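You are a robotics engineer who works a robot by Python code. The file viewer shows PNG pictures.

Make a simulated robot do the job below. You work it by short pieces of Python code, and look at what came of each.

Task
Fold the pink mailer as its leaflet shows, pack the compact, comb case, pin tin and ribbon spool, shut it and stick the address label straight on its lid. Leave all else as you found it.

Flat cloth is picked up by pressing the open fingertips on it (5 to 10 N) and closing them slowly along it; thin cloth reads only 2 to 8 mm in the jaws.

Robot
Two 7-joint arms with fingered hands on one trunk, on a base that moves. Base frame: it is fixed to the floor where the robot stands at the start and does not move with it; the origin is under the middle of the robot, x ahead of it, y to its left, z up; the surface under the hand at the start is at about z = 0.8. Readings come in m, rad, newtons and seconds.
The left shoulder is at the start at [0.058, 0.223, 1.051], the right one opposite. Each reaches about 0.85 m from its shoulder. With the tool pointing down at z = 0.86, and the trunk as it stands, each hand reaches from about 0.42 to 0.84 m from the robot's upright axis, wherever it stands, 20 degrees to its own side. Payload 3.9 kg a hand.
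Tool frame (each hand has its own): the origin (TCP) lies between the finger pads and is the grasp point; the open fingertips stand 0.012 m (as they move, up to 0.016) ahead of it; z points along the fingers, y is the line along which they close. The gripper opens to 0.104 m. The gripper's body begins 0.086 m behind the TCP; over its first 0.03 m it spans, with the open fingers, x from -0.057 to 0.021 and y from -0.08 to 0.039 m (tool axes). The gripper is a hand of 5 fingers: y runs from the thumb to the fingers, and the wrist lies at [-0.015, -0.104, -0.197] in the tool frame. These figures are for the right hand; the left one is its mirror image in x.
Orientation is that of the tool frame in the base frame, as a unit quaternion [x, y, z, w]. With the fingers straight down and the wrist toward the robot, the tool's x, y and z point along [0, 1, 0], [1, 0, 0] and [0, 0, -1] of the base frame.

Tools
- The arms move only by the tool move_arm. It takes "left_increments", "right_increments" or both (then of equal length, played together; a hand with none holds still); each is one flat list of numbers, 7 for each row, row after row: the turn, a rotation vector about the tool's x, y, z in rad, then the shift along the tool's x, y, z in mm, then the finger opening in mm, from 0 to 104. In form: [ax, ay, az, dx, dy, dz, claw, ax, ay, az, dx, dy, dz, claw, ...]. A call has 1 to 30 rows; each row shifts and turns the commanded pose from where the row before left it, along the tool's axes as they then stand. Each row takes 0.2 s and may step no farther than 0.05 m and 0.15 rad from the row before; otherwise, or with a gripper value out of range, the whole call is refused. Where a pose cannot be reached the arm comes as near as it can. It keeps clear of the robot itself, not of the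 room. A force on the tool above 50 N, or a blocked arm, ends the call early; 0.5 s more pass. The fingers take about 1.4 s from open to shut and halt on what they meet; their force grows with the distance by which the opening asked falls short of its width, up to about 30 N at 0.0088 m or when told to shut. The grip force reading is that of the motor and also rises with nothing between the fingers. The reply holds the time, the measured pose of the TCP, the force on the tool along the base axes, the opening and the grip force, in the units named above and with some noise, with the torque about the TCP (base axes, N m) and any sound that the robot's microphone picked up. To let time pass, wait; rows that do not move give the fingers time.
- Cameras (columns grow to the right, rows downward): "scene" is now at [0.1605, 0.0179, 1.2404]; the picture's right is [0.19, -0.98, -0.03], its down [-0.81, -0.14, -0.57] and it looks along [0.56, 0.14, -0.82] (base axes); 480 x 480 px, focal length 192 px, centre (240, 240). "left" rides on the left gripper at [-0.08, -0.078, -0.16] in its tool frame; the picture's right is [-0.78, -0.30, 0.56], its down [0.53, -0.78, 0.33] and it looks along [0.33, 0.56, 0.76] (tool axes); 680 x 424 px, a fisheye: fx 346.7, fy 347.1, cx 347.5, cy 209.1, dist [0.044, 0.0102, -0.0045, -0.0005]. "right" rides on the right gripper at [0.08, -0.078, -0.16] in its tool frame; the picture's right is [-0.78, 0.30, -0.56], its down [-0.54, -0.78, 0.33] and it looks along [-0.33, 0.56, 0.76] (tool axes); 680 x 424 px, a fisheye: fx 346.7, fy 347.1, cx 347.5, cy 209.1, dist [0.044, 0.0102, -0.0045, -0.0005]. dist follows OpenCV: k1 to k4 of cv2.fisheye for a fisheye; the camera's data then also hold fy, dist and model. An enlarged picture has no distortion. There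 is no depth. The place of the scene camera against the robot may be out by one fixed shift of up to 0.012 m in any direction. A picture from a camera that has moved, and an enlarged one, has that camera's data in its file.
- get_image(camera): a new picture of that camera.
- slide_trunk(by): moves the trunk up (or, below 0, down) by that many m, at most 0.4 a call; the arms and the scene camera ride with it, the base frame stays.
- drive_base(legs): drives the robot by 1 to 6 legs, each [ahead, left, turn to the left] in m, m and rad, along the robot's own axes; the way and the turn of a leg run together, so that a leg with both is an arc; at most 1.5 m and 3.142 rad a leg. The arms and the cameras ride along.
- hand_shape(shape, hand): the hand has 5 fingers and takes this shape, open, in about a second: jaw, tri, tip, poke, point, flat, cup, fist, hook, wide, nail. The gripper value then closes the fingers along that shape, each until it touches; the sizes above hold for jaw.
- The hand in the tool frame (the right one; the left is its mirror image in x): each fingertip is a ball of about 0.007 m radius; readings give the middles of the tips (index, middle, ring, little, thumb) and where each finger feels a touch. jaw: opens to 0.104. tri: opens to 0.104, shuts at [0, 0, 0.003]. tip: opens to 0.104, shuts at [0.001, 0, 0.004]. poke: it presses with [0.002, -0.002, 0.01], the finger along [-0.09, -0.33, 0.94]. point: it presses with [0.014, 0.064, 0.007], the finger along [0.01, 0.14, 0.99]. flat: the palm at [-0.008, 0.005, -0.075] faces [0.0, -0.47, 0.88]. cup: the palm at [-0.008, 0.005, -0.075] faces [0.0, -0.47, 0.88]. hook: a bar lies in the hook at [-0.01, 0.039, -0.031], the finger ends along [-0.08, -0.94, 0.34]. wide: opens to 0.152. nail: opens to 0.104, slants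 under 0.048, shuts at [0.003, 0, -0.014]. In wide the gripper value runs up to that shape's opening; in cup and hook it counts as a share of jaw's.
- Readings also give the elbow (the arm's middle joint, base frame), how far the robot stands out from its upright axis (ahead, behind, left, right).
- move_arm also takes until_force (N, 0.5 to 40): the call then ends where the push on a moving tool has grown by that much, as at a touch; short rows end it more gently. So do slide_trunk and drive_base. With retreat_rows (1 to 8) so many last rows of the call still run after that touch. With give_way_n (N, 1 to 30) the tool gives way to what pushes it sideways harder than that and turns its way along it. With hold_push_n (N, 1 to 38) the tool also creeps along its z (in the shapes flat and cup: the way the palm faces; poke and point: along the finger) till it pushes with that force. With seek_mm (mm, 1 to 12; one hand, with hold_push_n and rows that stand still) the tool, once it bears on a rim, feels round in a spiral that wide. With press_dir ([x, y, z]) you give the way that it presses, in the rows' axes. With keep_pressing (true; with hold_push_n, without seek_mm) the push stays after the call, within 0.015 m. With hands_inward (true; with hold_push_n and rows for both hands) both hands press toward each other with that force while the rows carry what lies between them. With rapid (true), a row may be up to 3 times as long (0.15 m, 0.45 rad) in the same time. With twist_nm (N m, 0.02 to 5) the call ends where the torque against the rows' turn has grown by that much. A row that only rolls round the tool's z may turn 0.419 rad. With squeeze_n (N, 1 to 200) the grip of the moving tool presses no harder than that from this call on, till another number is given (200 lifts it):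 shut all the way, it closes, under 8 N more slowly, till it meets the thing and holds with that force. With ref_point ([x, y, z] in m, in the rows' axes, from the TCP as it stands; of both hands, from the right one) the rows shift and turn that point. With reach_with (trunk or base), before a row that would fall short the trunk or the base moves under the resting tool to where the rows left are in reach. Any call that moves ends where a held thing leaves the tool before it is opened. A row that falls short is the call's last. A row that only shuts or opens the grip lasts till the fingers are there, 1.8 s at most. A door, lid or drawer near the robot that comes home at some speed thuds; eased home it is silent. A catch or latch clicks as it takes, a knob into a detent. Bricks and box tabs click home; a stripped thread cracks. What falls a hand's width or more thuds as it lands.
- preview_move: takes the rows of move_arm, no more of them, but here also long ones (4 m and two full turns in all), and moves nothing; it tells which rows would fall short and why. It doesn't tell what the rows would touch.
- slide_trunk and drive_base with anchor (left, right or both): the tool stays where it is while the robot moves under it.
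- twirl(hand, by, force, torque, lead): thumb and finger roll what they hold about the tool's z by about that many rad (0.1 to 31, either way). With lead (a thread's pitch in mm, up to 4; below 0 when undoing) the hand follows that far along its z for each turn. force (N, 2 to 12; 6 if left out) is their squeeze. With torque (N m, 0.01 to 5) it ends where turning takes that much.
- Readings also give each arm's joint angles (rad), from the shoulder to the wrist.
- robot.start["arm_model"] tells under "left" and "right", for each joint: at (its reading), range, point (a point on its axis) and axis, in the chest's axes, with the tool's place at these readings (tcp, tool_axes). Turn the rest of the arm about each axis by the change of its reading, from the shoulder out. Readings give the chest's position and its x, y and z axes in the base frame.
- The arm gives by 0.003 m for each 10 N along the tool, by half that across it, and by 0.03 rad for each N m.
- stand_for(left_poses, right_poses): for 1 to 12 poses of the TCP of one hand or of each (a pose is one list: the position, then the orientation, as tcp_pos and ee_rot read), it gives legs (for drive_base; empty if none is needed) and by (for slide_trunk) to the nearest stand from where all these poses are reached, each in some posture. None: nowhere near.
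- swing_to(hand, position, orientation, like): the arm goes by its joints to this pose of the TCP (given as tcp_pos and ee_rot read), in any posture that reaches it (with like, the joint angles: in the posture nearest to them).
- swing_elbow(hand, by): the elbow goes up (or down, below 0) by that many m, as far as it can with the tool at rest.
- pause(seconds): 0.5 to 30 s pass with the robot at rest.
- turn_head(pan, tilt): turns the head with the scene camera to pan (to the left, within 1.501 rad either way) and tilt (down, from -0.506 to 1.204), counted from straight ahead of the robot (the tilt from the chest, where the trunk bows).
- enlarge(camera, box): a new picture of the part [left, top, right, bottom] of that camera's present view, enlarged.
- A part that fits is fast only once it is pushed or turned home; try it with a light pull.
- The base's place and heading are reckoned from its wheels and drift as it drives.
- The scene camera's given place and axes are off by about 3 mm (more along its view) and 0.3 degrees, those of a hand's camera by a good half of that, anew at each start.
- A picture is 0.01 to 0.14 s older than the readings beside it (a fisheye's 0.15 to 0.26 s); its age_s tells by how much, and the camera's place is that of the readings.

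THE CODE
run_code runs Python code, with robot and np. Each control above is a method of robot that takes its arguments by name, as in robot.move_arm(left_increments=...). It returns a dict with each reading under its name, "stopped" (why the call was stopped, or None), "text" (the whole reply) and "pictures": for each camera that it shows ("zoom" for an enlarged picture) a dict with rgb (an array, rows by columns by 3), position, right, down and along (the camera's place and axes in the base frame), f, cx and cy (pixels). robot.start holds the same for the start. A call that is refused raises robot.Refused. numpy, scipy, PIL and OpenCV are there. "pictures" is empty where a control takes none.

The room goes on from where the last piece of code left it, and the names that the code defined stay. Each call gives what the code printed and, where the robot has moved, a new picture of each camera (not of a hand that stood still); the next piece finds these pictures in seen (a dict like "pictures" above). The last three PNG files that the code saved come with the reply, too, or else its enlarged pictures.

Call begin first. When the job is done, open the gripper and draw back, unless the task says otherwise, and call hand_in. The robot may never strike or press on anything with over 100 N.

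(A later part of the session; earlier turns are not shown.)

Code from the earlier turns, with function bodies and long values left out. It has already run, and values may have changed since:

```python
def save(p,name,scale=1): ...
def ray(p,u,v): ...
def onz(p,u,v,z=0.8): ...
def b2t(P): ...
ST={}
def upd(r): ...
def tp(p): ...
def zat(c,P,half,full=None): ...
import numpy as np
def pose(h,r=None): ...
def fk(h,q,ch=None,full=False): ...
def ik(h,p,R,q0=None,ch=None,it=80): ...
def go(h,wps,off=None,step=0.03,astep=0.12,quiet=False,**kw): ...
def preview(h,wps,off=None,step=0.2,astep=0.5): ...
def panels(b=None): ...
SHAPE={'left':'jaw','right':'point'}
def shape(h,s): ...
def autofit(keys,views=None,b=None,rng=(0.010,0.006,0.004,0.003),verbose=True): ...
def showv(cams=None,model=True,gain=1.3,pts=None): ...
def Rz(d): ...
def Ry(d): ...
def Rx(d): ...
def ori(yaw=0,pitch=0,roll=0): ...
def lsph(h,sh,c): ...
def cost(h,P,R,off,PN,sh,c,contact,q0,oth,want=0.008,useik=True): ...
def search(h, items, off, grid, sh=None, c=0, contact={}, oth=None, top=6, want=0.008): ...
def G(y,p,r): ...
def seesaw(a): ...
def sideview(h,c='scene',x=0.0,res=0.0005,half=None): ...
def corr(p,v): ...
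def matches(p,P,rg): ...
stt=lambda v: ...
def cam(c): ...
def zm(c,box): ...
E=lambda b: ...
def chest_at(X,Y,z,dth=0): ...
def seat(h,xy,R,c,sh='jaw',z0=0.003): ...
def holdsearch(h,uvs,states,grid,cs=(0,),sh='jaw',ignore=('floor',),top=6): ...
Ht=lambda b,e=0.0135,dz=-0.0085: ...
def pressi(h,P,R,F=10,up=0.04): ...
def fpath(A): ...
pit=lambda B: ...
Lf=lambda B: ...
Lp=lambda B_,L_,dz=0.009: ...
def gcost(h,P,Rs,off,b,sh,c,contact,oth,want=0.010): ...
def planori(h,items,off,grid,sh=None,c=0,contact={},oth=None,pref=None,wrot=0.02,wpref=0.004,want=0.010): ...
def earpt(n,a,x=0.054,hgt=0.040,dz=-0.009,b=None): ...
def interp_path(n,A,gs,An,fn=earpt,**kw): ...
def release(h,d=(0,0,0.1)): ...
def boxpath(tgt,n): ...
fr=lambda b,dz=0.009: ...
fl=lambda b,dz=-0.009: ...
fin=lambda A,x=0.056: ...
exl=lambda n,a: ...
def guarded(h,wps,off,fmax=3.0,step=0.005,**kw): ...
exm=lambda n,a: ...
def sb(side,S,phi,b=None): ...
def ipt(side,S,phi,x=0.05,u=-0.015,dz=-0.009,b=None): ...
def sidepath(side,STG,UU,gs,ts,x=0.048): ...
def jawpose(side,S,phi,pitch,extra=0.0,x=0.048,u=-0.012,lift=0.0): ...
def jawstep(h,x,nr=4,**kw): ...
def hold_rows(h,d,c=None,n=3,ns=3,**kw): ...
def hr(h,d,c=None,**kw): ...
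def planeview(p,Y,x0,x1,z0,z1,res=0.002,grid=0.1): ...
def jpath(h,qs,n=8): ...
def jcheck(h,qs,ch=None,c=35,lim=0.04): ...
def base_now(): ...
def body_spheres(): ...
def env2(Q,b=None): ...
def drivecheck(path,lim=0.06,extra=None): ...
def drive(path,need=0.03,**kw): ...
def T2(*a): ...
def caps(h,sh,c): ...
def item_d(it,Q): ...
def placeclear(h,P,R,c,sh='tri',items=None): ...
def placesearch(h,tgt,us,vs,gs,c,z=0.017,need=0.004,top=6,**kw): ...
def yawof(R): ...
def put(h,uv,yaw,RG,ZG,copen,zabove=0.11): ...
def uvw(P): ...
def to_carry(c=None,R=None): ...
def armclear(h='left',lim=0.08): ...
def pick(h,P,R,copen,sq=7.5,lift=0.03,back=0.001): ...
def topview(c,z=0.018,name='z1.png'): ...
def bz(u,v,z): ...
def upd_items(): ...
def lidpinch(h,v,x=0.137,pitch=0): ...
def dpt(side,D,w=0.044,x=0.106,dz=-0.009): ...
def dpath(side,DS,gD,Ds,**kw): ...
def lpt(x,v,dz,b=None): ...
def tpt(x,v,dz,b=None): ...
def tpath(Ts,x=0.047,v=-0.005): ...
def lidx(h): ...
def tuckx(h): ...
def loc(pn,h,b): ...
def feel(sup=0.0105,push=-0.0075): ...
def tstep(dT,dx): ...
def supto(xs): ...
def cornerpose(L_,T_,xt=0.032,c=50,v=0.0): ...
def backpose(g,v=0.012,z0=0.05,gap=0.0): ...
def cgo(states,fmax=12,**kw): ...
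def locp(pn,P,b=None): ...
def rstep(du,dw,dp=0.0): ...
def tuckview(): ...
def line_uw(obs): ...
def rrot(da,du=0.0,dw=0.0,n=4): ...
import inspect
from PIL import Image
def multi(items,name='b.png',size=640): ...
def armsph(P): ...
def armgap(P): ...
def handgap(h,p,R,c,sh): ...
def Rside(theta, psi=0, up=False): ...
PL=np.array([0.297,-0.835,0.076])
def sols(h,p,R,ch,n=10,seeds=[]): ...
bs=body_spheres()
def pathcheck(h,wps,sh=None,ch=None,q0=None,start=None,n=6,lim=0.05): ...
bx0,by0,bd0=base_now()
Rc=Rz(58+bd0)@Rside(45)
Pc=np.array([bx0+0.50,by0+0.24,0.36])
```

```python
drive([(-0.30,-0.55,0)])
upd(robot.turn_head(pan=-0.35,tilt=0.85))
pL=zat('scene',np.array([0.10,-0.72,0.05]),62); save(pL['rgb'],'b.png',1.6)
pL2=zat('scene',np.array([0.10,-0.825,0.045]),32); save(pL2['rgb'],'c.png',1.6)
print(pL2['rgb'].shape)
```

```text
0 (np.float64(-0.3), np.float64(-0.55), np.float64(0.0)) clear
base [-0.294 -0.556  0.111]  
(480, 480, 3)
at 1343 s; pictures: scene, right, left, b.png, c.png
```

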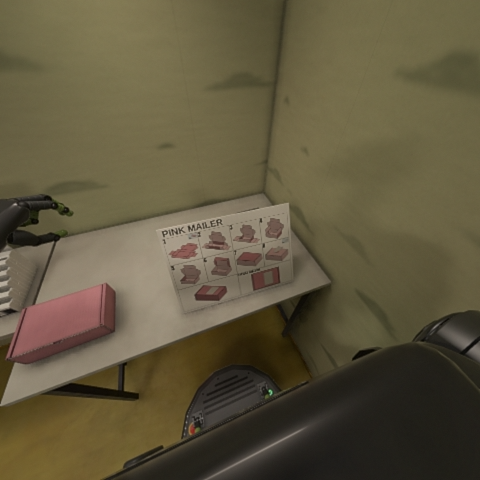

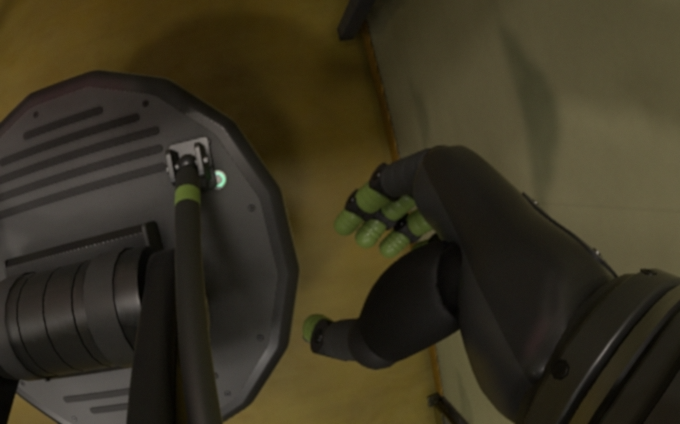

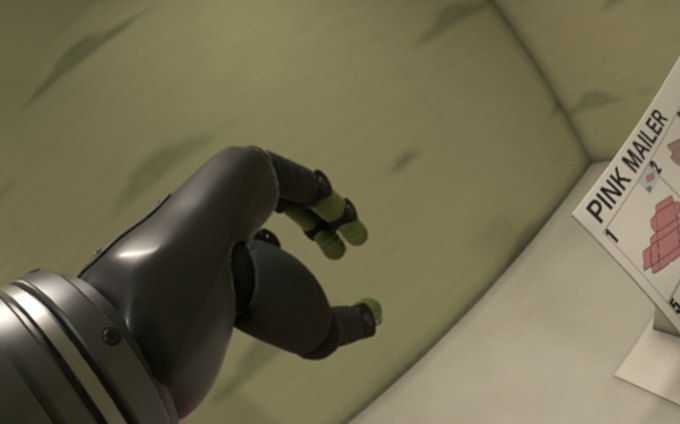

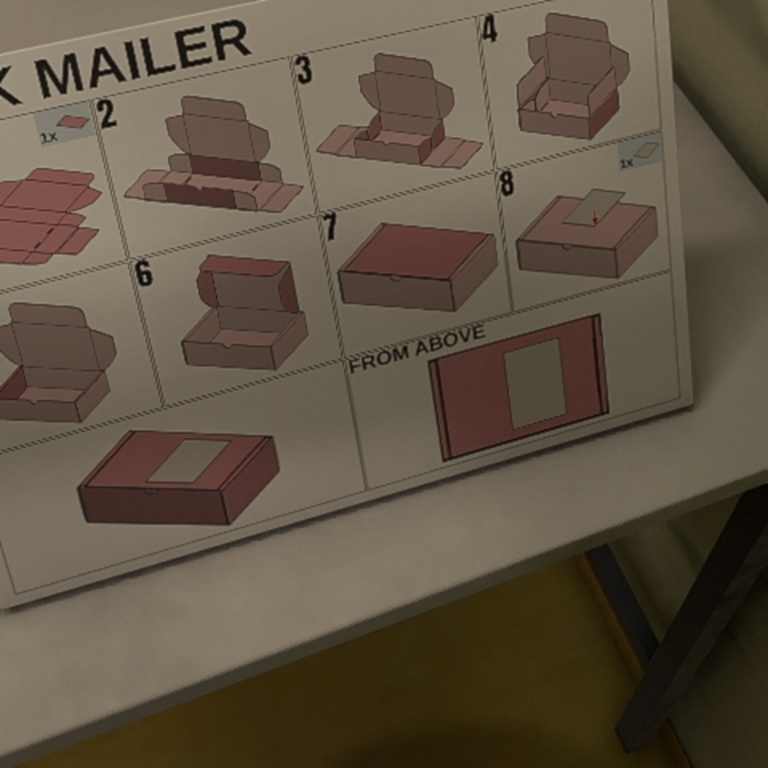

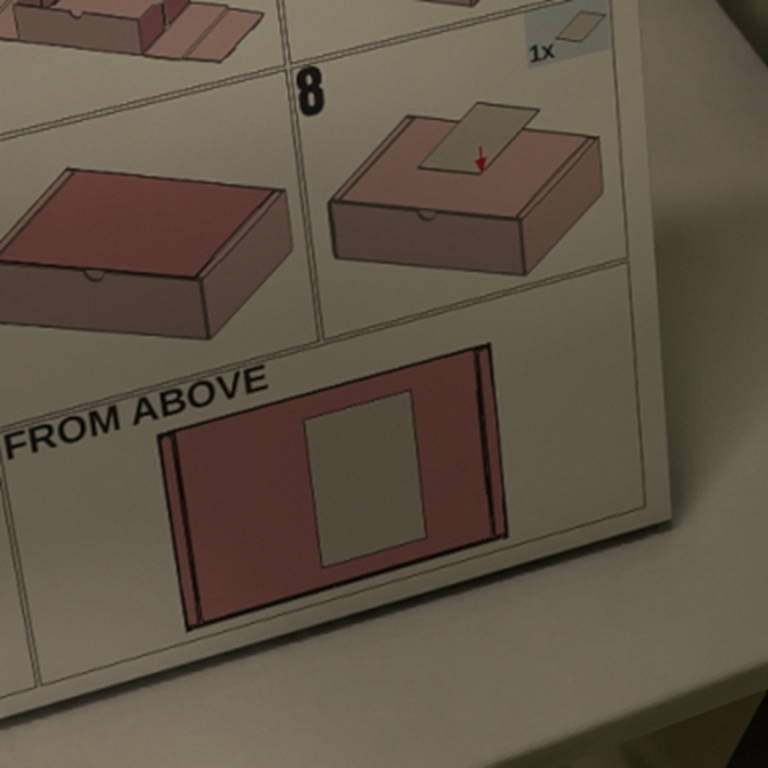

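```python
import cv2
src=np.float32([[157,435],[490,344],[507,537],[187,631]])
W,D=0.236,0.153
dst=np.float32([[D/2,W/2],[D/2,-W/2],[-D/2,-W/2],[-D/2,W/2]])
H=cv2.getPerspectiveTransform(src,dst)
L=cv2.perspectiveTransform(np.float32([[[304,420],[412,391],[427,537],[322,568]]]),H)[0]
print(np.round(L,4), L.mean(0))
for k,v in panels().items():
    try: 
        P=np.array([uvw(x) for x in (v if not isinstance(v,tuple) else v[0])]); print(k,np.round(P.min(0),4),np.round(P.max(0),4))
    except Exception as e: print(k,type(v),e); break
```

```text
[[ 0.058   0.0179]
 [ 0.0574 -0.0594]
 [-0.0579 -0.0593]
 [-0.0582  0.0182]] [-0.0002 -0.0206]
floor <class 'tuple'> operands could not be broadcast together with shapes (4,) (3,)
at 1343 s; pictures: none, as the robot has not moved
```

```python
drive([(-0.22,-0.58,-30),(-0.14,-0.58,-58)])
upd(robot.turn_head(pan=0.55,tilt=0.9))
print(pose('left')[0], np.round(ST['left_joint angles'],2), b2t(np.array(ST['left_elbow'])))
wps=[(np.array([0.36,-0.76,0.26]),Rside(40),30),(np.array([0.315,-0.75,0.16]),Rside(32),30),(np.array([0.298,-0.75,0.10]),Rside(30),30)]
q=pathcheck('left',wps,n=8)
print(preview('left',wps))
```

```text
0 (np.float64(-0.22), np.float64(-0.58), np.float64(-30.0)) clear
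1 (np.float64(-0.14), np.float64(-0.58), np.float64(-58.0)) clear
base [ -0.218  -0.582 -29.109]  
base [ -0.139  -0.58  -58.674]  
[ 0.3244 -0.878   0.3616] [ 1.69  1.39 -1.85  2.1  -0.12 -0.15  1.65] [ 0.3639 -0.3665  0.4745]
0 e0.000 m0.41 [-0.55  1.04  0.35  2.02 -0.6   0.33  1.65] elb [ 0.26 -0.26  0.32] h:leaflet(C)=36
1 e0.000 m0.50 [-0.44  0.49  0.3   1.86 -0.83  0.68  1.41] elb [ 0.13 -0.3   0.2 ] arm:leaflet=45 h:leaflet(C)=10
2 e0.000 m0.67 [-0.41  0.41  0.23  1.69 -0.7   0.78  1.15] elb [ 0.11 -0.31  0.19] arm:leaflet=43 h:leaflet(C)=27 h:disp(M)=46
every row is in reach
left fingertips at the last pose, as now bent (base frame): [[0.618, -0.186, 0.916], [0.635, -0.181, 0.916], [0.634, -0.114, 0.92], [0.644, -0.104, 0.923], [0.621, -0.161, 0.877]]
at 1350 s; pictures: scene, right, left
```

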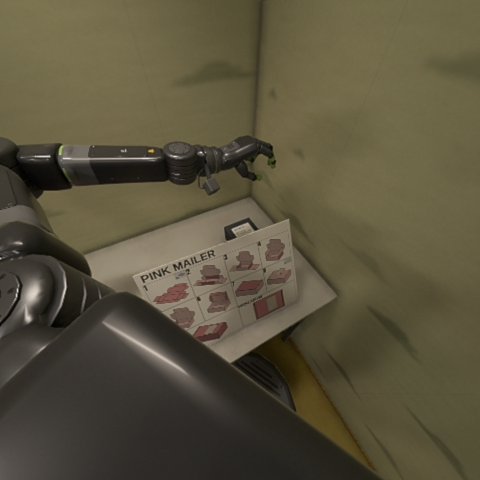

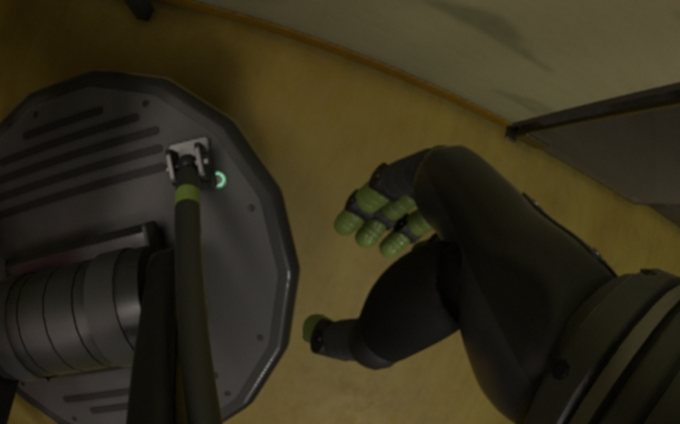

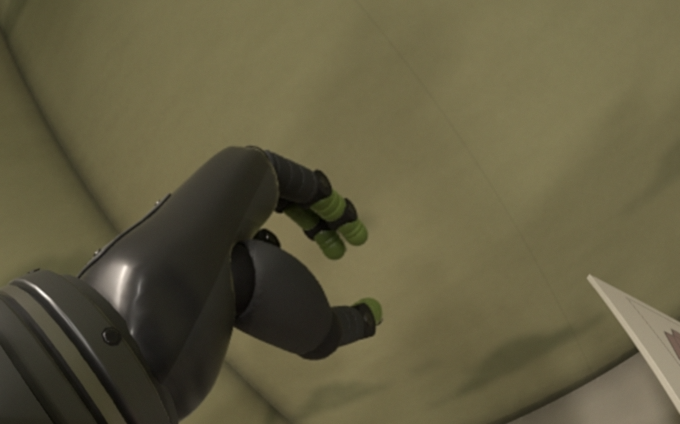

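```python
wps=[(np.array([0.38,-0.74,0.35]),Rside(55),30),(np.array([0.40,-0.56,0.24]),Rside(68,-10),30)]
q=pathcheck('left',wps,n=8)
print(preview('left',wps))
```

```text
0 e0.000 m0.40 [ 1.8   1.8  -1.82  2.09  2.17 -0.41 -0.69] elb [ 0.3  -0.25  0.45] 
1 e0.000 m0.39 [ 2.07  2.17 -2.04  1.86  2.22 -1.09 -1.2 ] elb [ 0.21 -0.2   0.38] 
every row is in reach
left fingertips at the last pose, as now bent (base frame): [[0.665, 0.018, 1.044], [0.683, 0.019, 1.044], [0.695, 0.07, 1.087], [0.707, 0.074, 1.094], [0.672, 0.061, 1.028]]
at 1350 s; pictures: scene
```

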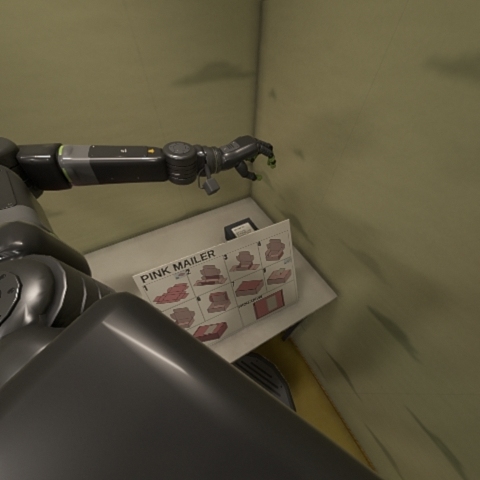

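```python
import os,glob
fs=sorted(glob.glob('/workdir/runs/start0/*'),key=os.path.getmtime)
print(len(fs)); print([os.path.basename(f) for f in fs[-40:]])
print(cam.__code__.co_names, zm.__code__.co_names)
p=cam('left'); print({k:(v if k!='rgb' else v.shape) for k,v in p.items()})
```

```text
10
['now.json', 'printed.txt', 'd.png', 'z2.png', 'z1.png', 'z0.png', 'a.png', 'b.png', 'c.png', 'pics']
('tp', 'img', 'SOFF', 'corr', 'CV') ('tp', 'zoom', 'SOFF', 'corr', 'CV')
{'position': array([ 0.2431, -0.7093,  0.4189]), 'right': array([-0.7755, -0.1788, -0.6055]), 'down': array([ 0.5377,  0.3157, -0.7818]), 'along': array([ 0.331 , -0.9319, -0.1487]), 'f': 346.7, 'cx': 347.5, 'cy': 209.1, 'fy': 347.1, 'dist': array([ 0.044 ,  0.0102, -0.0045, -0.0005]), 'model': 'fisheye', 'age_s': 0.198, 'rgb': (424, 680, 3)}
at 1350 s; pictures: none, as the robot has not moved
```

```python
fs=sorted(glob.glob('/workdir/runs/start0/pics/*'),key=os.path.getmtime)
print(len(fs)); print([os.path.basename(f) for f in fs[-60:]])
lf=[f for f in fs if 'left' in os.path.basename(f)][-8:]
for f in lf:
    im=Image.open(f); print(os.path.basename(f),im.size,str(im.info)[:300])
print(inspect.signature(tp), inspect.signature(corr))
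```

```text
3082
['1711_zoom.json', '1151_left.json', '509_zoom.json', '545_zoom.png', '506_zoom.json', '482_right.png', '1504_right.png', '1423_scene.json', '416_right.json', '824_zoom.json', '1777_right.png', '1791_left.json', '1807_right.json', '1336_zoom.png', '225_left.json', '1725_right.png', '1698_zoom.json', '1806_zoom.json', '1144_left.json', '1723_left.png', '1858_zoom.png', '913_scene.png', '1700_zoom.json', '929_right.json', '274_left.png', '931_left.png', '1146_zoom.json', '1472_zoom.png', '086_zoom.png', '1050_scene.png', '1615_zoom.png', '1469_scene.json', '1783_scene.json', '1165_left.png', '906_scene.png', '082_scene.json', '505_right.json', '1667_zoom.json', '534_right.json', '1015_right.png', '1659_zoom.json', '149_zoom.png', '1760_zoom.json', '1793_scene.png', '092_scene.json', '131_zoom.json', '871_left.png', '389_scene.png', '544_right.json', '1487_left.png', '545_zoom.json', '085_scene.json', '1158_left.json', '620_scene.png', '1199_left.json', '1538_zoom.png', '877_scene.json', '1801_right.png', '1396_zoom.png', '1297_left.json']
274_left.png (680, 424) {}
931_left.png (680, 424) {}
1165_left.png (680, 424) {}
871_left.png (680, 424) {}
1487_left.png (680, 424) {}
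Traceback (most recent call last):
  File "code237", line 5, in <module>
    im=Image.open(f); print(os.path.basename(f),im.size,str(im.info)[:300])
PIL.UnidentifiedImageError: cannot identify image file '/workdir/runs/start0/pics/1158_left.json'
at 1350 s; pictures: none, as the robot has not moved
```

```python
import json
num=lambda f:int(os.path.basename(f).split('_')[0])
fs=sorted([f for f in fs if f.endswith('.png')],key=num)
print([os.path.basename(f) for f in fs[-50:]])
f=[f for f in fs if 'left' in f][-8]
print(f,open(f[:-4]+'.json').read()[:600])
```

```text
['1841_zoom.png', '1842_left.png', '1843_zoom.png', '1844_right.png', '1845_zoom.png', '1846_right.png', '1846_left.png', '1846_scene.png', '1847_right.png', '1848_zoom.png', '1849_scene.png', '1850_zoom.png', '1851_scene.png', '1852_zoom.png', '1856_zoom.png', '1857_scene.png', '1858_zoom.png', '1859_left.png', '1860_zoom.png', '1861_right.png', '1862_zoom.png', '1863_left.png', '1863_scene.png', '1863_right.png', '1866_scene.png', '1866_left.png', '1866_right.png', '1870_right.png', '1870_scene.png', '1870_left.png', '1872_right.png', '1872_left.png', '1872_scene.png', '1874_right.png', '1874_left.png', '1874_scene.png', '1877_scene.png', '1878_zoom.png', '1879_scene.png', '1880_zoom.png', '1881_right.png', '1881_scene.png', '1881_left.png', '1886_left.png', '1886_scene.png', '1886_right.png', '1888_right.png', '1888_left.png', '1888_scene.png', '1889_left.png']
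/workdir/runs/start0/pics/1866_left.png {"position": [0.1219, 0.4326, 1.257], "right": [-0.8928, -0.19, -0.4085], "down": [0.0452, 0.8644, -0.5008], "along": [0.4482, -0.4656, -0.7632], "f": 346.7, "cx": 347.5, "cy": 209.1, "fy": 347.1, "dist": [0.044, 0.0102, -0.0045, -0.0005], "model": "fisheye", "age_s": 0.203}
at 1350 s; pictures: none, as the robot has not moved
```

```python
def loadp(n):
    f='/workdir/runs/start0/pics/'+n
    d=json.load(open(f+'.json')); d={k:(np.array(v) if isinstance(v,list) else v) for k,v in d.items()}
    d['rgb']=np.array(Image.open(f+'.png').convert('RGB'))
    return tp(d)
PP=[loadp(n) for n in ['1858_zoom','1863_left','1874_left']]
for p in PP: print(p['position'],p['rgb'].shape)
def crop(p,box,s): 
    return np.array(Image.fromarray(p['rgb']).crop(box).resize(((box[2]-box[0])*s,(box[3]-box[1])*s),Image.LANCZOS))
save(PP[0]['rgb'],'b.png',2)
save(crop(PP[2],(540,80,680,280),4),'c.png',1)
```

```text
[-0.2233 -0.1505  0.5882] (480, 480, 3)
[0.1367 0.1076 0.3693] (424, 680, 3)
[-0.1792 -0.0397  0.4196] (424, 680, 3)
at 1350 s; pictures: b.png, c.png
```

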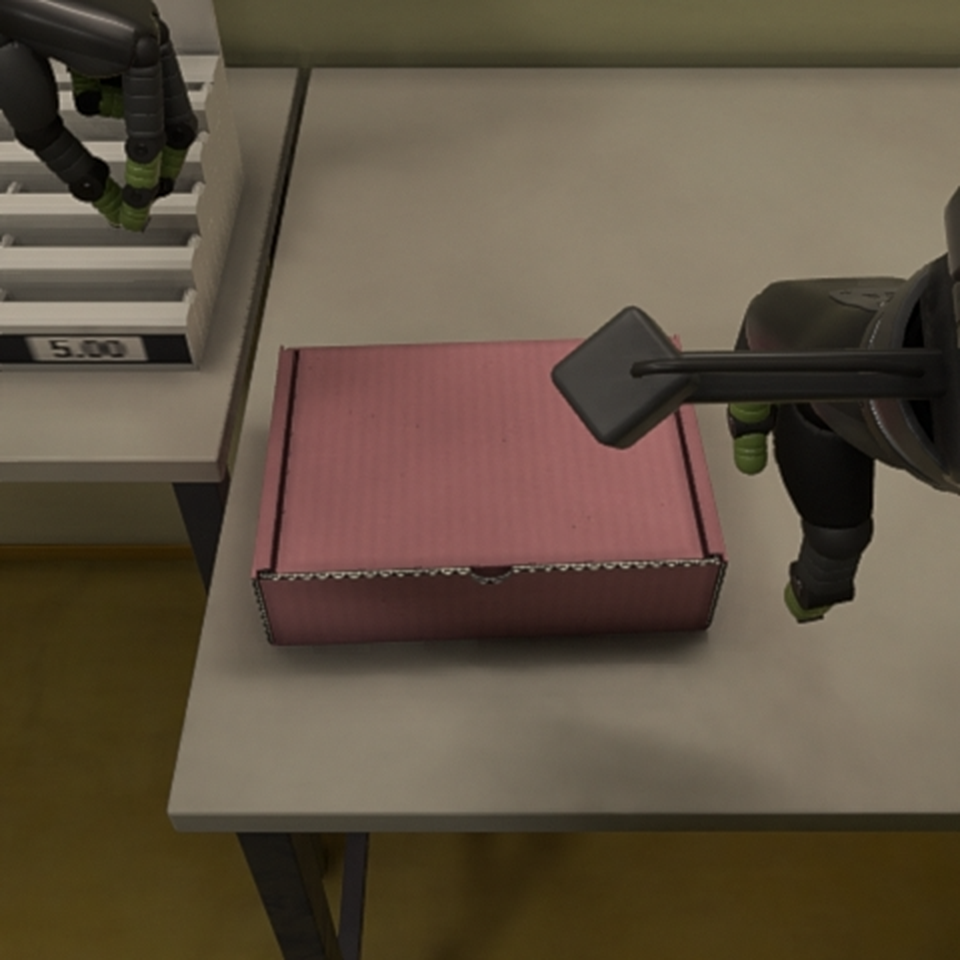

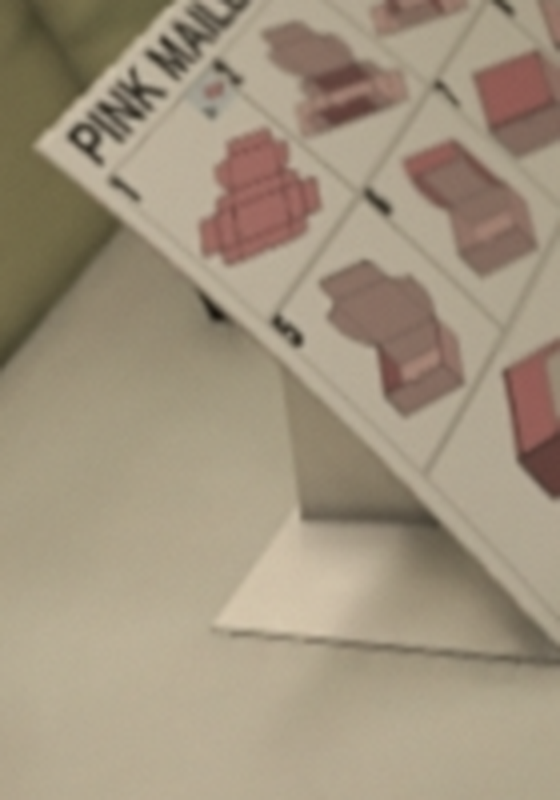

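```python
p=PP[2]
A=onz(p,615,209.3,0.003);B=onz(p,593.75,236.75,0.003);C=onz(p,540+435/4,80+522/4,0.003)
print(A,B,C)
p2=loadp('1860_zoom'); print(p2['position'],p2['rgb'].shape)
im=np.array(Image.fromarray(p2['rgb']).crop((40,0,260,160)).resize((1100,800),Image.LANCZOS)) if p2['rgb'].shape[0]<500 else p2['rgb']
save(im,'b.png',1)
```

```text
[ 0.2508 -0.5767  0.003 ] [ 0.2585 -0.4905  0.003 ] [ 0.1683 -0.5711  0.003 ]
[0.1367 0.1076 0.3693] (680, 680, 3)
at 1350 s; pictures: b.png
```

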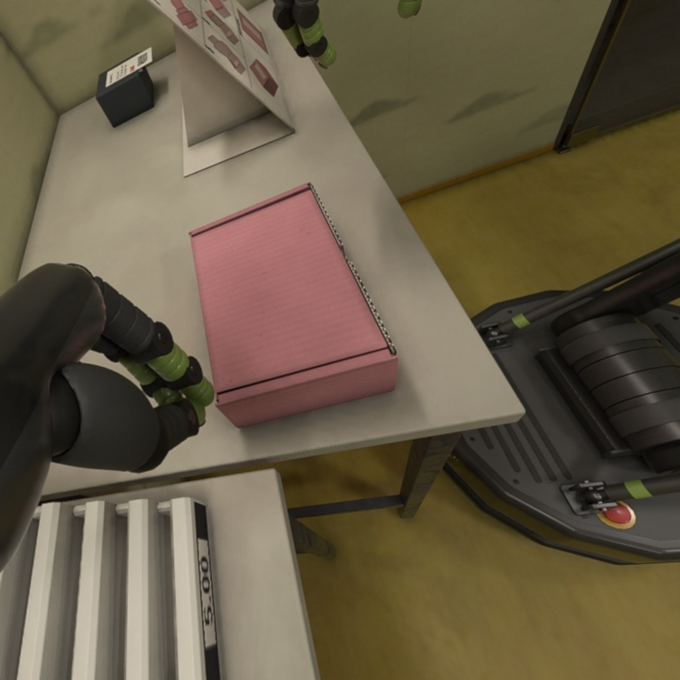

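```python
save(crop(p2,(80,0,320,190),5),'b.png',1)
def onY(p,u,v,Y):
    o,d=ray(p,u,v) if isinstance(ray(p,u,v),tuple) else (p['position'],ray(p,u,v))
    return o+d*(Y-o[1])/d[1]
print(onz(p2,188,146,0.003),onz(p2,184,175,0.003),onz(p2,270,111,0.003),onz(p2,294,131,0.003))
print(onY(p2,174,26,-0.575))
print(onY(PP[2],540+280/4,80+365/4,-0.575))
```

```text
[ 0.2507 -0.5775  0.003 ] [ 0.2635 -0.4932  0.003 ] [ 0.0962 -0.5696  0.003 ] [ 0.0733 -0.4837  0.003 ]
[ 0.1982 -0.575   0.1791]
[ 0.2221 -0.575   0.0959]
at 1350 s; pictures: b.png
```

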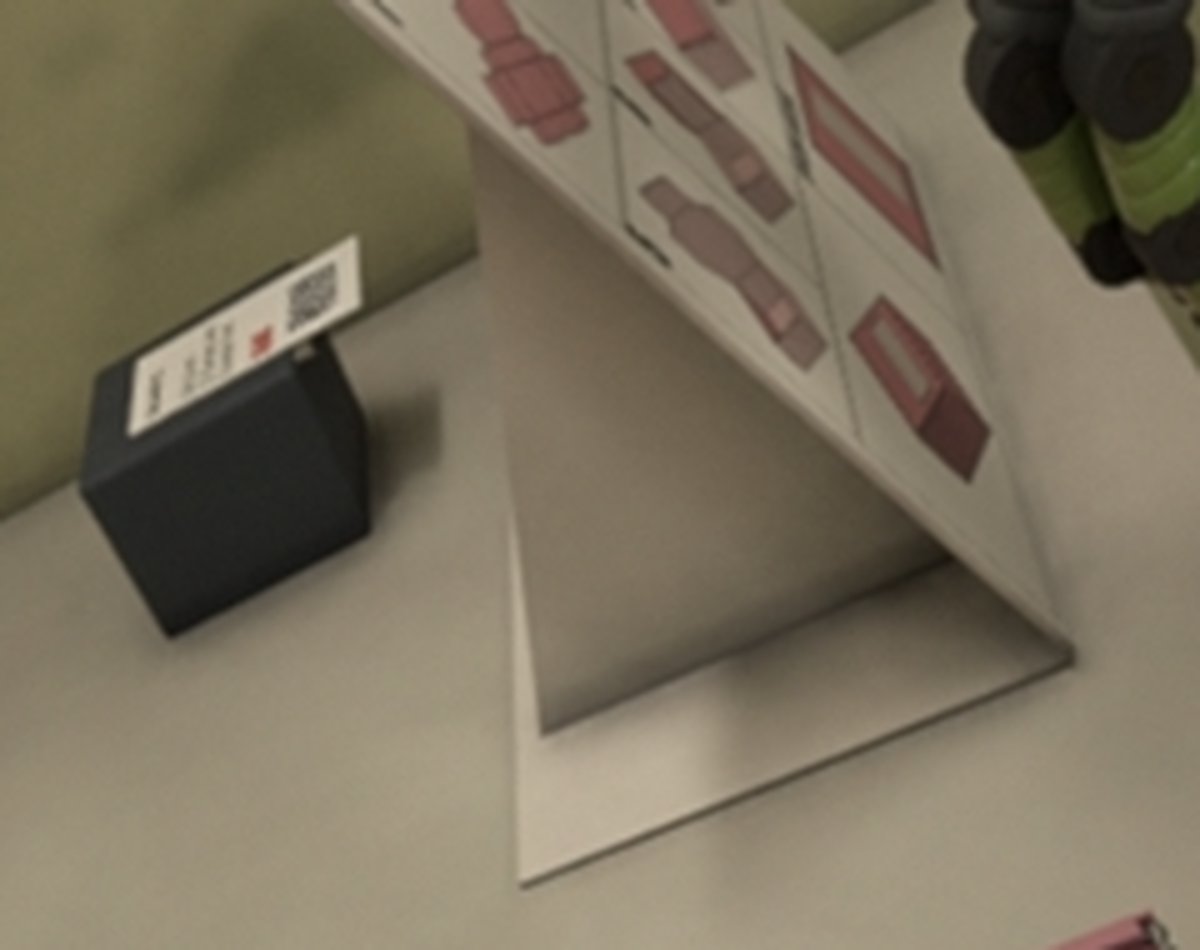

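```python
_env2=env2 if '_env2' not in globals() else _env2
def dtri(Q,Y):
    V=np.array([[0.07,0],[0.252,0],[0.192,0.21]])
    P=Q[:,[0,2]]; d=np.full(len(Q),9.0); ins=np.ones(len(Q),bool)
    for i in range(3):
        a,b=V[i],V[(i+1)%3]; e=b-a; t=np.clip((P-a)@e/(e@e),0,1)
        d=np.minimum(d,np.linalg.norm(P-a-t[:,None]*e,axis=1)); ins&=(e[0]*(P[:,1]-a[1])-e[1]*(P[:,0]-a[0]))>0
    d[ins]=0
    return np.hypot(d,Q[:,1]-Y)-0.002
def env2(Q,b=None):
    e=_env2(Q,b); e['strut']=np.minimum(dtri(Q,-0.575),dtri(Q,-0.835)); return e
qn=np.array(ST['left_joint angles'])
P1=np.array([0.35,-0.80,0.27]); R1=Rside(0,0,True)
q0=qn.copy(); q0[6]-=np.pi
q1,e,m,P=ik('left',P1,R1,q0=q0); print(np.round(q1,2),e,m,P[3])
qs=jpath('left',[qn,q0,q1],n=10)
wps=[(fk('left',q)[0],fk('left',q)[1],30) for q in qs]
q=pathcheck('left',wps,n=1,sh='tri')
print(np.round([w[0] for w in wps],2).tolist())
w2=[(np.array([0.33,-0.76,0.15]),R1,30),(np.array([0.297,-0.77,0.076]),R1,30),(PL,R1,30)]
q=pathcheck('left',w2,sh='tip',q0=q1,start=(P1,R1))
```

```text
[ 1.12  1.57 -1.47  2.18  1.18 -0.37 -2.91] 2.1484582021260748e-08 0.09203133655698847 [ 0.3406 -0.3127  0.4621]
0 e0.000 m0.42 [ 1.3   1.4  -1.42  2.1   0.32 -0.16  0.85] elb [ 0.36 -0.36  0.45] 
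1 e0.000 m0.42 [ 1.18  1.39 -1.29  2.1   0.43 -0.17  0.41] elb [ 0.36 -0.36  0.44] 
2 e0.000 m0.42 [ 1.12  1.39 -1.23  2.1   0.49 -0.17  0.03] elb [ 0.36 -0.36  0.44] 
3 e0.000 m0.42 [ 1.09  1.39 -1.19  2.1   0.53 -0.18 -0.32] elb [ 0.36 -0.36  0.44] 
4 e0.000 m0.42 [ 1.07  1.38 -1.16  2.1   0.55 -0.18 -0.65] elb [ 0.36 -0.36  0.44] 
5 e0.000 m0.42 [ 1.06  1.38 -1.16  2.1   0.55 -0.18 -0.97] elb [ 0.36 -0.36  0.44] 
6 e0.000 m0.42 [ 1.09  1.39 -1.19  2.1   0.53 -0.18 -1.26] elb [ 0.36 -0.36  0.44] 
7 e0.000 m0.42 [ 1.16  1.39 -1.27  2.1   0.45 -0.17 -1.49] elb [ 0.36 -0.36  0.44] 
8 e0.000 m0.42 [ 1.29  1.4  -1.41  2.1   0.33 -0.16 -1.67] elb [ 0.36 -0.36  0.45] 
9 e0.000 m0.42 [ 1.43  1.4  -1.56  2.1   0.18 -0.15 -1.82] elb [ 0.36 -0.37  0.46] 
10 e0.000 m0.41 [ 1.4   1.41 -1.55  2.1   0.22 -0.18 -1.87] elb [ 0.36 -0.36  0.46] 
11 e0.000 m0.40 [ 1.37  1.43 -1.55  2.11  0.28 -0.2  -1.93] elb [ 0.36 -0.36  0.46] 
12 e0.000 m0.39 [ 1.35  1.45 -1.56  2.12  0.35 -0.23 -2.01] elb [ 0.36 -0.35  0.46] 
13 e0.000 m0.38 [ 1.35  1.46 -1.58  2.13  0.44 -0.25 -2.11] elb [ 0.36 -0.34  0.46] 
14 e0.000 m0.37 [ 1.37  1.48 -1.62  2.14  0.54 -0.26 -2.21] elb [ 0.35 -0.34  0.46] 
15 e0.000 m0.37 [ 1.4   1.5  -1.68  2.15  0.65 -0.28 -2.33] elb [ 0.35 -0.33  0.46] 
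16 e0.000 m0.36 [ 1.44  1.52 -1.74  2.16  0.77 -0.3  -2.46] elb [ 0.35 -0.33  0.46] 
17 e0.000 m0.35 [ 1.47  1.54 -1.78  2.16  0.9  -0.32 -2.61] elb [ 0.35 -0.32  0.46] 
18 e0.000 m0.24 [ 1.43  1.55 -1.76  2.17  1.04 -0.35 -2.76] elb [ 0.34 -0.32  0.46] 
19 e0.000 m0.09 [ 1.09  1.57 -1.43  2.18  1.18 -0.37 -2.91] elb [ 0.34 -0.31  0.46] 
[[0.33, -0.88, 0.36], [0.35, -0.88, 0.36], [0.36, -0.88, 0.36], [0.37, -0.88, 0.37], [0.37, -0.88, 0.38], [0.38, -0.88, 0.39], [0.37, -0.89, 0.4], [0.37, -0.89, 0.42], [0.36, -0.89, 0.42], [0.35, -0.89, 0.43], [0.36, -0.88, 0.42], [0.36, -0.88, 0.4], [0.37, -0.87, 0.38], [0.37, -0.86, 0.37], [0.37, -0.85, 0.35], [0.37, -0.84, 0.33], [0.37, -0.83, 0.32], [0.36, -0.82, 0.3], [0.36, -0.81, 0.28], [0.35, -0.8, 0.27]]
0 e0.000 m0.17 [ 0.55  1.5  -1.32  2.09 -0.2  -0.16 -1.76] elb [ 0.34 -0.32  0.43] arm:leaflet=45
1 e0.000 m0.44 [ 0.36  1.3  -1.27  1.97 -0.58 -0.25 -1.51] elb [ 0.34 -0.34  0.37] arm:leaflet=40 arm:strut=29 h:table(I)=29 h:disp(I)=16 h:lfoot(L)=31 h:strut(W)=37
2 e0.000 m0.56 [ 0.69  1.15 -1.51  1.87 -0.28 -0.29 -1.72] elb [ 0.35 -0.4   0.35] arm:leaflet=42 arm:strut=29 h:table(I)=29 h:disp(I)=0 h:lfoot(L)=31 h:strut(L)=38
at 1350 s; pictures: none, as the robot has not moved
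```

```python
shape('left','tip')
go('left',[(w[0],w[1],30) for w in wps[:10]],step=0.03,astep=0.13)
print(np.round(ST['left_joint angles'],2), b2t(np.array(ST['left_elbow'])))
w2=[(np.array([0.36,-0.87,0.27]),Rside(0,0,True),30),(np.array([0.35,-0.80,0.17]),Rside(0,0,True),30)]
q=pathcheck('left',w2,sh='tip')
print(preview('left',w2))
```

```text
t=1358.4 | L p=[ 0.3516 -0.8898  0.4314] F=[-0.8 -0.2  0.7] gap=32.4 gf=0.0
[ 2.08  1.34 -2.29  2.1  -0.55 -0.2  -1.01] [ 0.3687 -0.3752  0.5054]
0 e0.000 m0.34 [ 1.79  1.31 -2.14  2.02  1.06 -0.33 -2.66] elb [ 0.37 -0.39  0.48] 
1 e0.000 m0.38 [ 1.16  1.43 -1.82  2.02  0.31 -0.16 -2.17] elb [ 0.36 -0.35  0.44] 
every row is in reach
left fingertips at the last pose, as now bent (base frame): [[0.688, -0.208, 0.947], [0.665, -0.16, 0.973], [0.648, -0.157, 0.976], [0.636, -0.153, 0.977], [0.687, -0.207, 0.992]]
at 1358 s; pictures: scene, left
```

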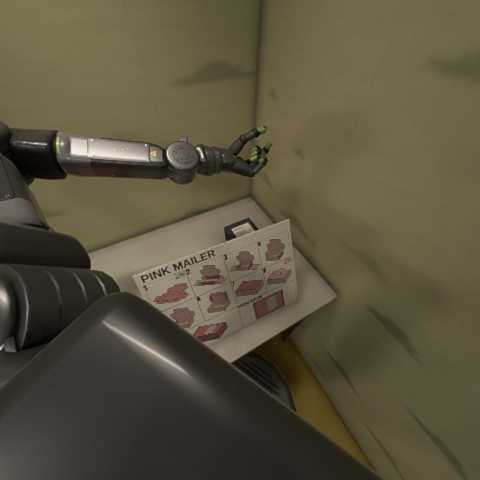

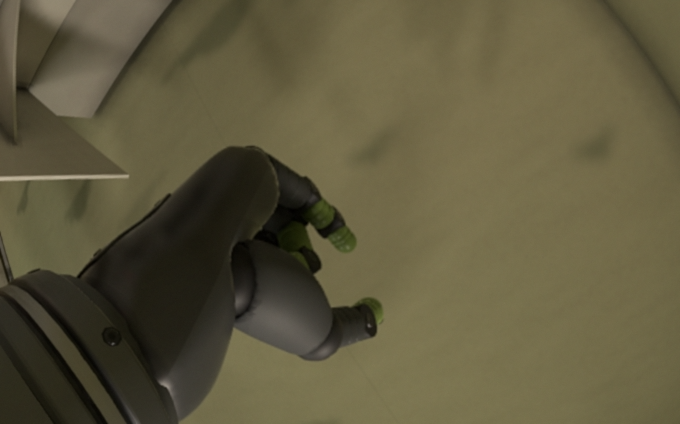

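```python
def st():
    print('q',np.round(ST['left_joint angles'],2),'elb',b2t(np.array(ST['left_elbow'])))
    P=fk('left',np.array(ST['left_joint angles']),full=True)[2]
    print({k:round(v*1000) for k,v in armgap(P).items() if v<0.07})
go('left',w2[:1]); st()
go('left',[(np.array([0.34,-0.77,0.17]),Rside(0,0,True),30)]); st()
V1=zat('left',np.array([0.33,-0.85,0.075]),90); save(V1['rgb'],'b.png',1.4)
```

```text
t=1360.1 | L p=[ 0.3584 -0.8729  0.27  ] F=[0.5 0.8 0.9] gap=32.4 gf=0.0
q [ 2.13  1.2  -2.57  2.03  0.72 -0.2  -2.22] elb [ 0.3727 -0.412   0.5218]
{}
t=1361.8 | L p=[ 0.3432 -0.7667  0.1683] F=[-0.   0.2  0.3] gap=32.4 gf=0.0
q [ 1.35  1.51 -2.07  2.09  0.   -0.13 -1.9 ] elb [ 0.3465 -0.3276  0.4525]
{'leaflet': 56}
at 1362 s; pictures: scene, left, b.png
```

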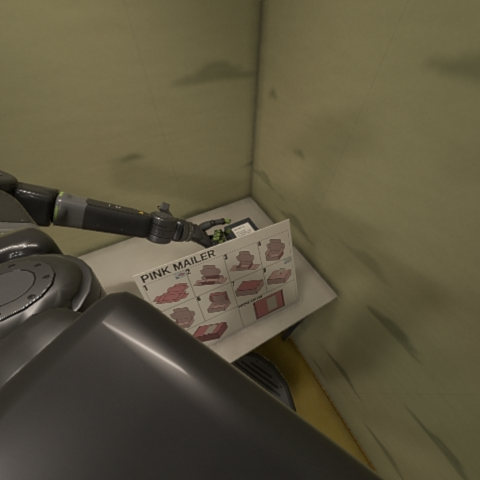

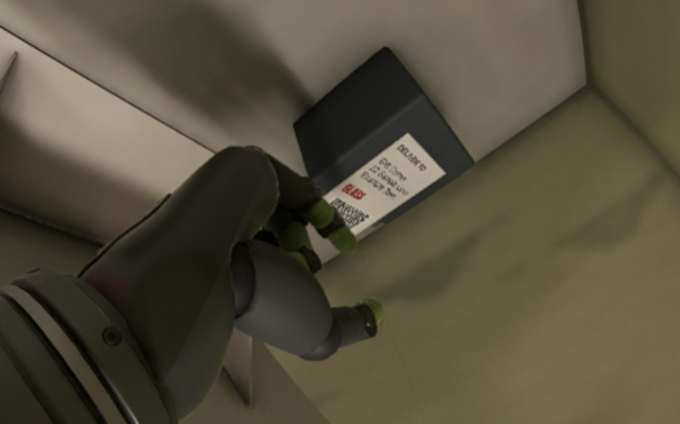

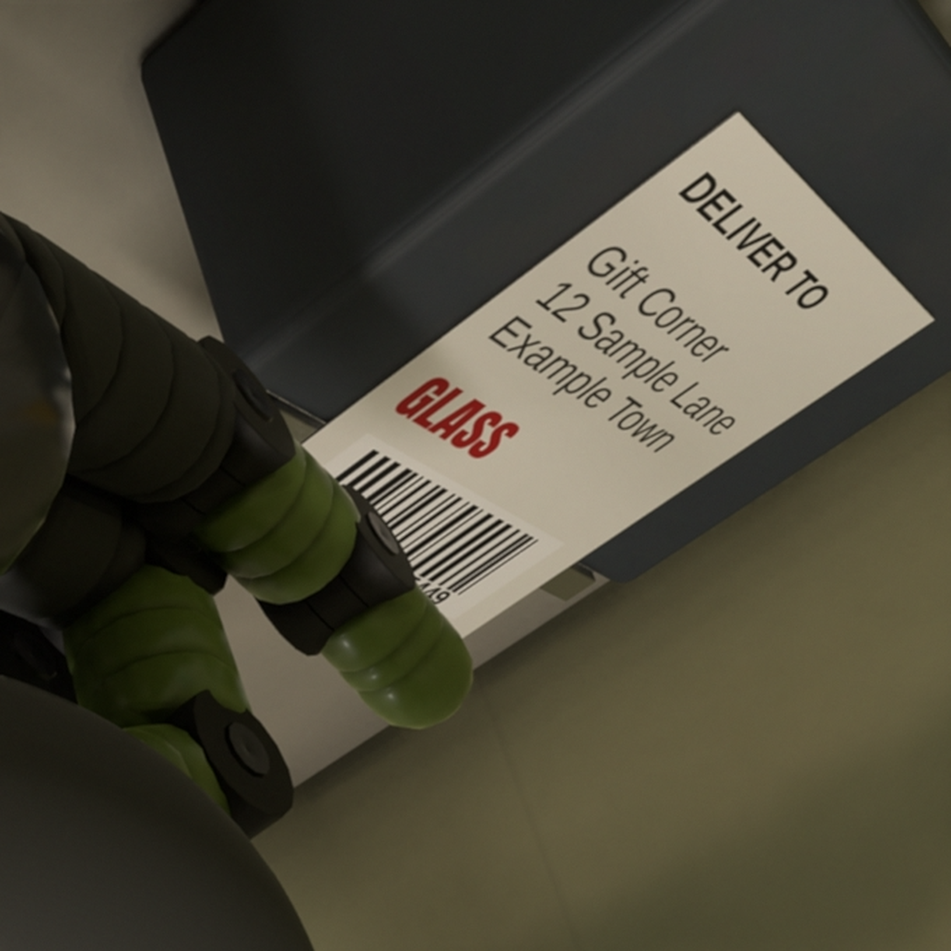

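```python
RU=Rside(0,0,True)
w=[(np.array([0.335,-0.755,0.085]),RU,30),(np.array([0.298,-0.765,0.076]),RU,30)]
pathcheck('left',w,sh='tip')
go('left',w[:1],step=0.02); st()
V2=zat('left',np.array([0.335,-0.85,0.075]),80); save(V2['rgb'],'b.png',1.4)
go('left',w[1:],step=0.015); st()
V3=zat('left',np.array([0.335,-0.85,0.075]),85); save(V3['rgb'],'c.png',1.4)
```

```text
0 e0.000 m0.46 [ 0.27  1.36 -1.12  1.91 -0.78 -0.12 -1.29] elb [ 0.34 -0.33  0.39] h:table(I)=38 h:disp(I)=26 h:lfoot(L)=45
1 e0.000 m0.55 [ 0.35  1.3  -1.25  1.97 -0.61 -0.24 -1.49] elb [ 0.34 -0.34  0.37] arm:leaflet=41 arm:strut=29 h:table(I)=29 h:disp(I)=20 h:lfoot(L)=31 h:strut(W)=37
t=1363.4 | L p=[ 0.331  -0.7574  0.0863] F=[0.  0.1 0. ] gap=32.4 gf=0.0
q [ 0.68  1.38 -1.6   1.92 -1.02 -0.2  -0.99] elb [ 0.3538 -0.3478  0.4044]
{'leaflet': 62, 'strut': 61}
t=1364.5 | L p=[ 0.3015 -0.7642  0.0748] F=[ 0.5 -0.6  1.1] gap=32.4 gf=0.0
q [ 0.71  1.32 -1.68  1.96 -0.86 -0.31 -1.17] elb [ 0.3559 -0.3617  0.3924]
{'leaflet': 44, 'strut': 30}
at 1364 s; pictures: scene, left, b.png, c.png
```

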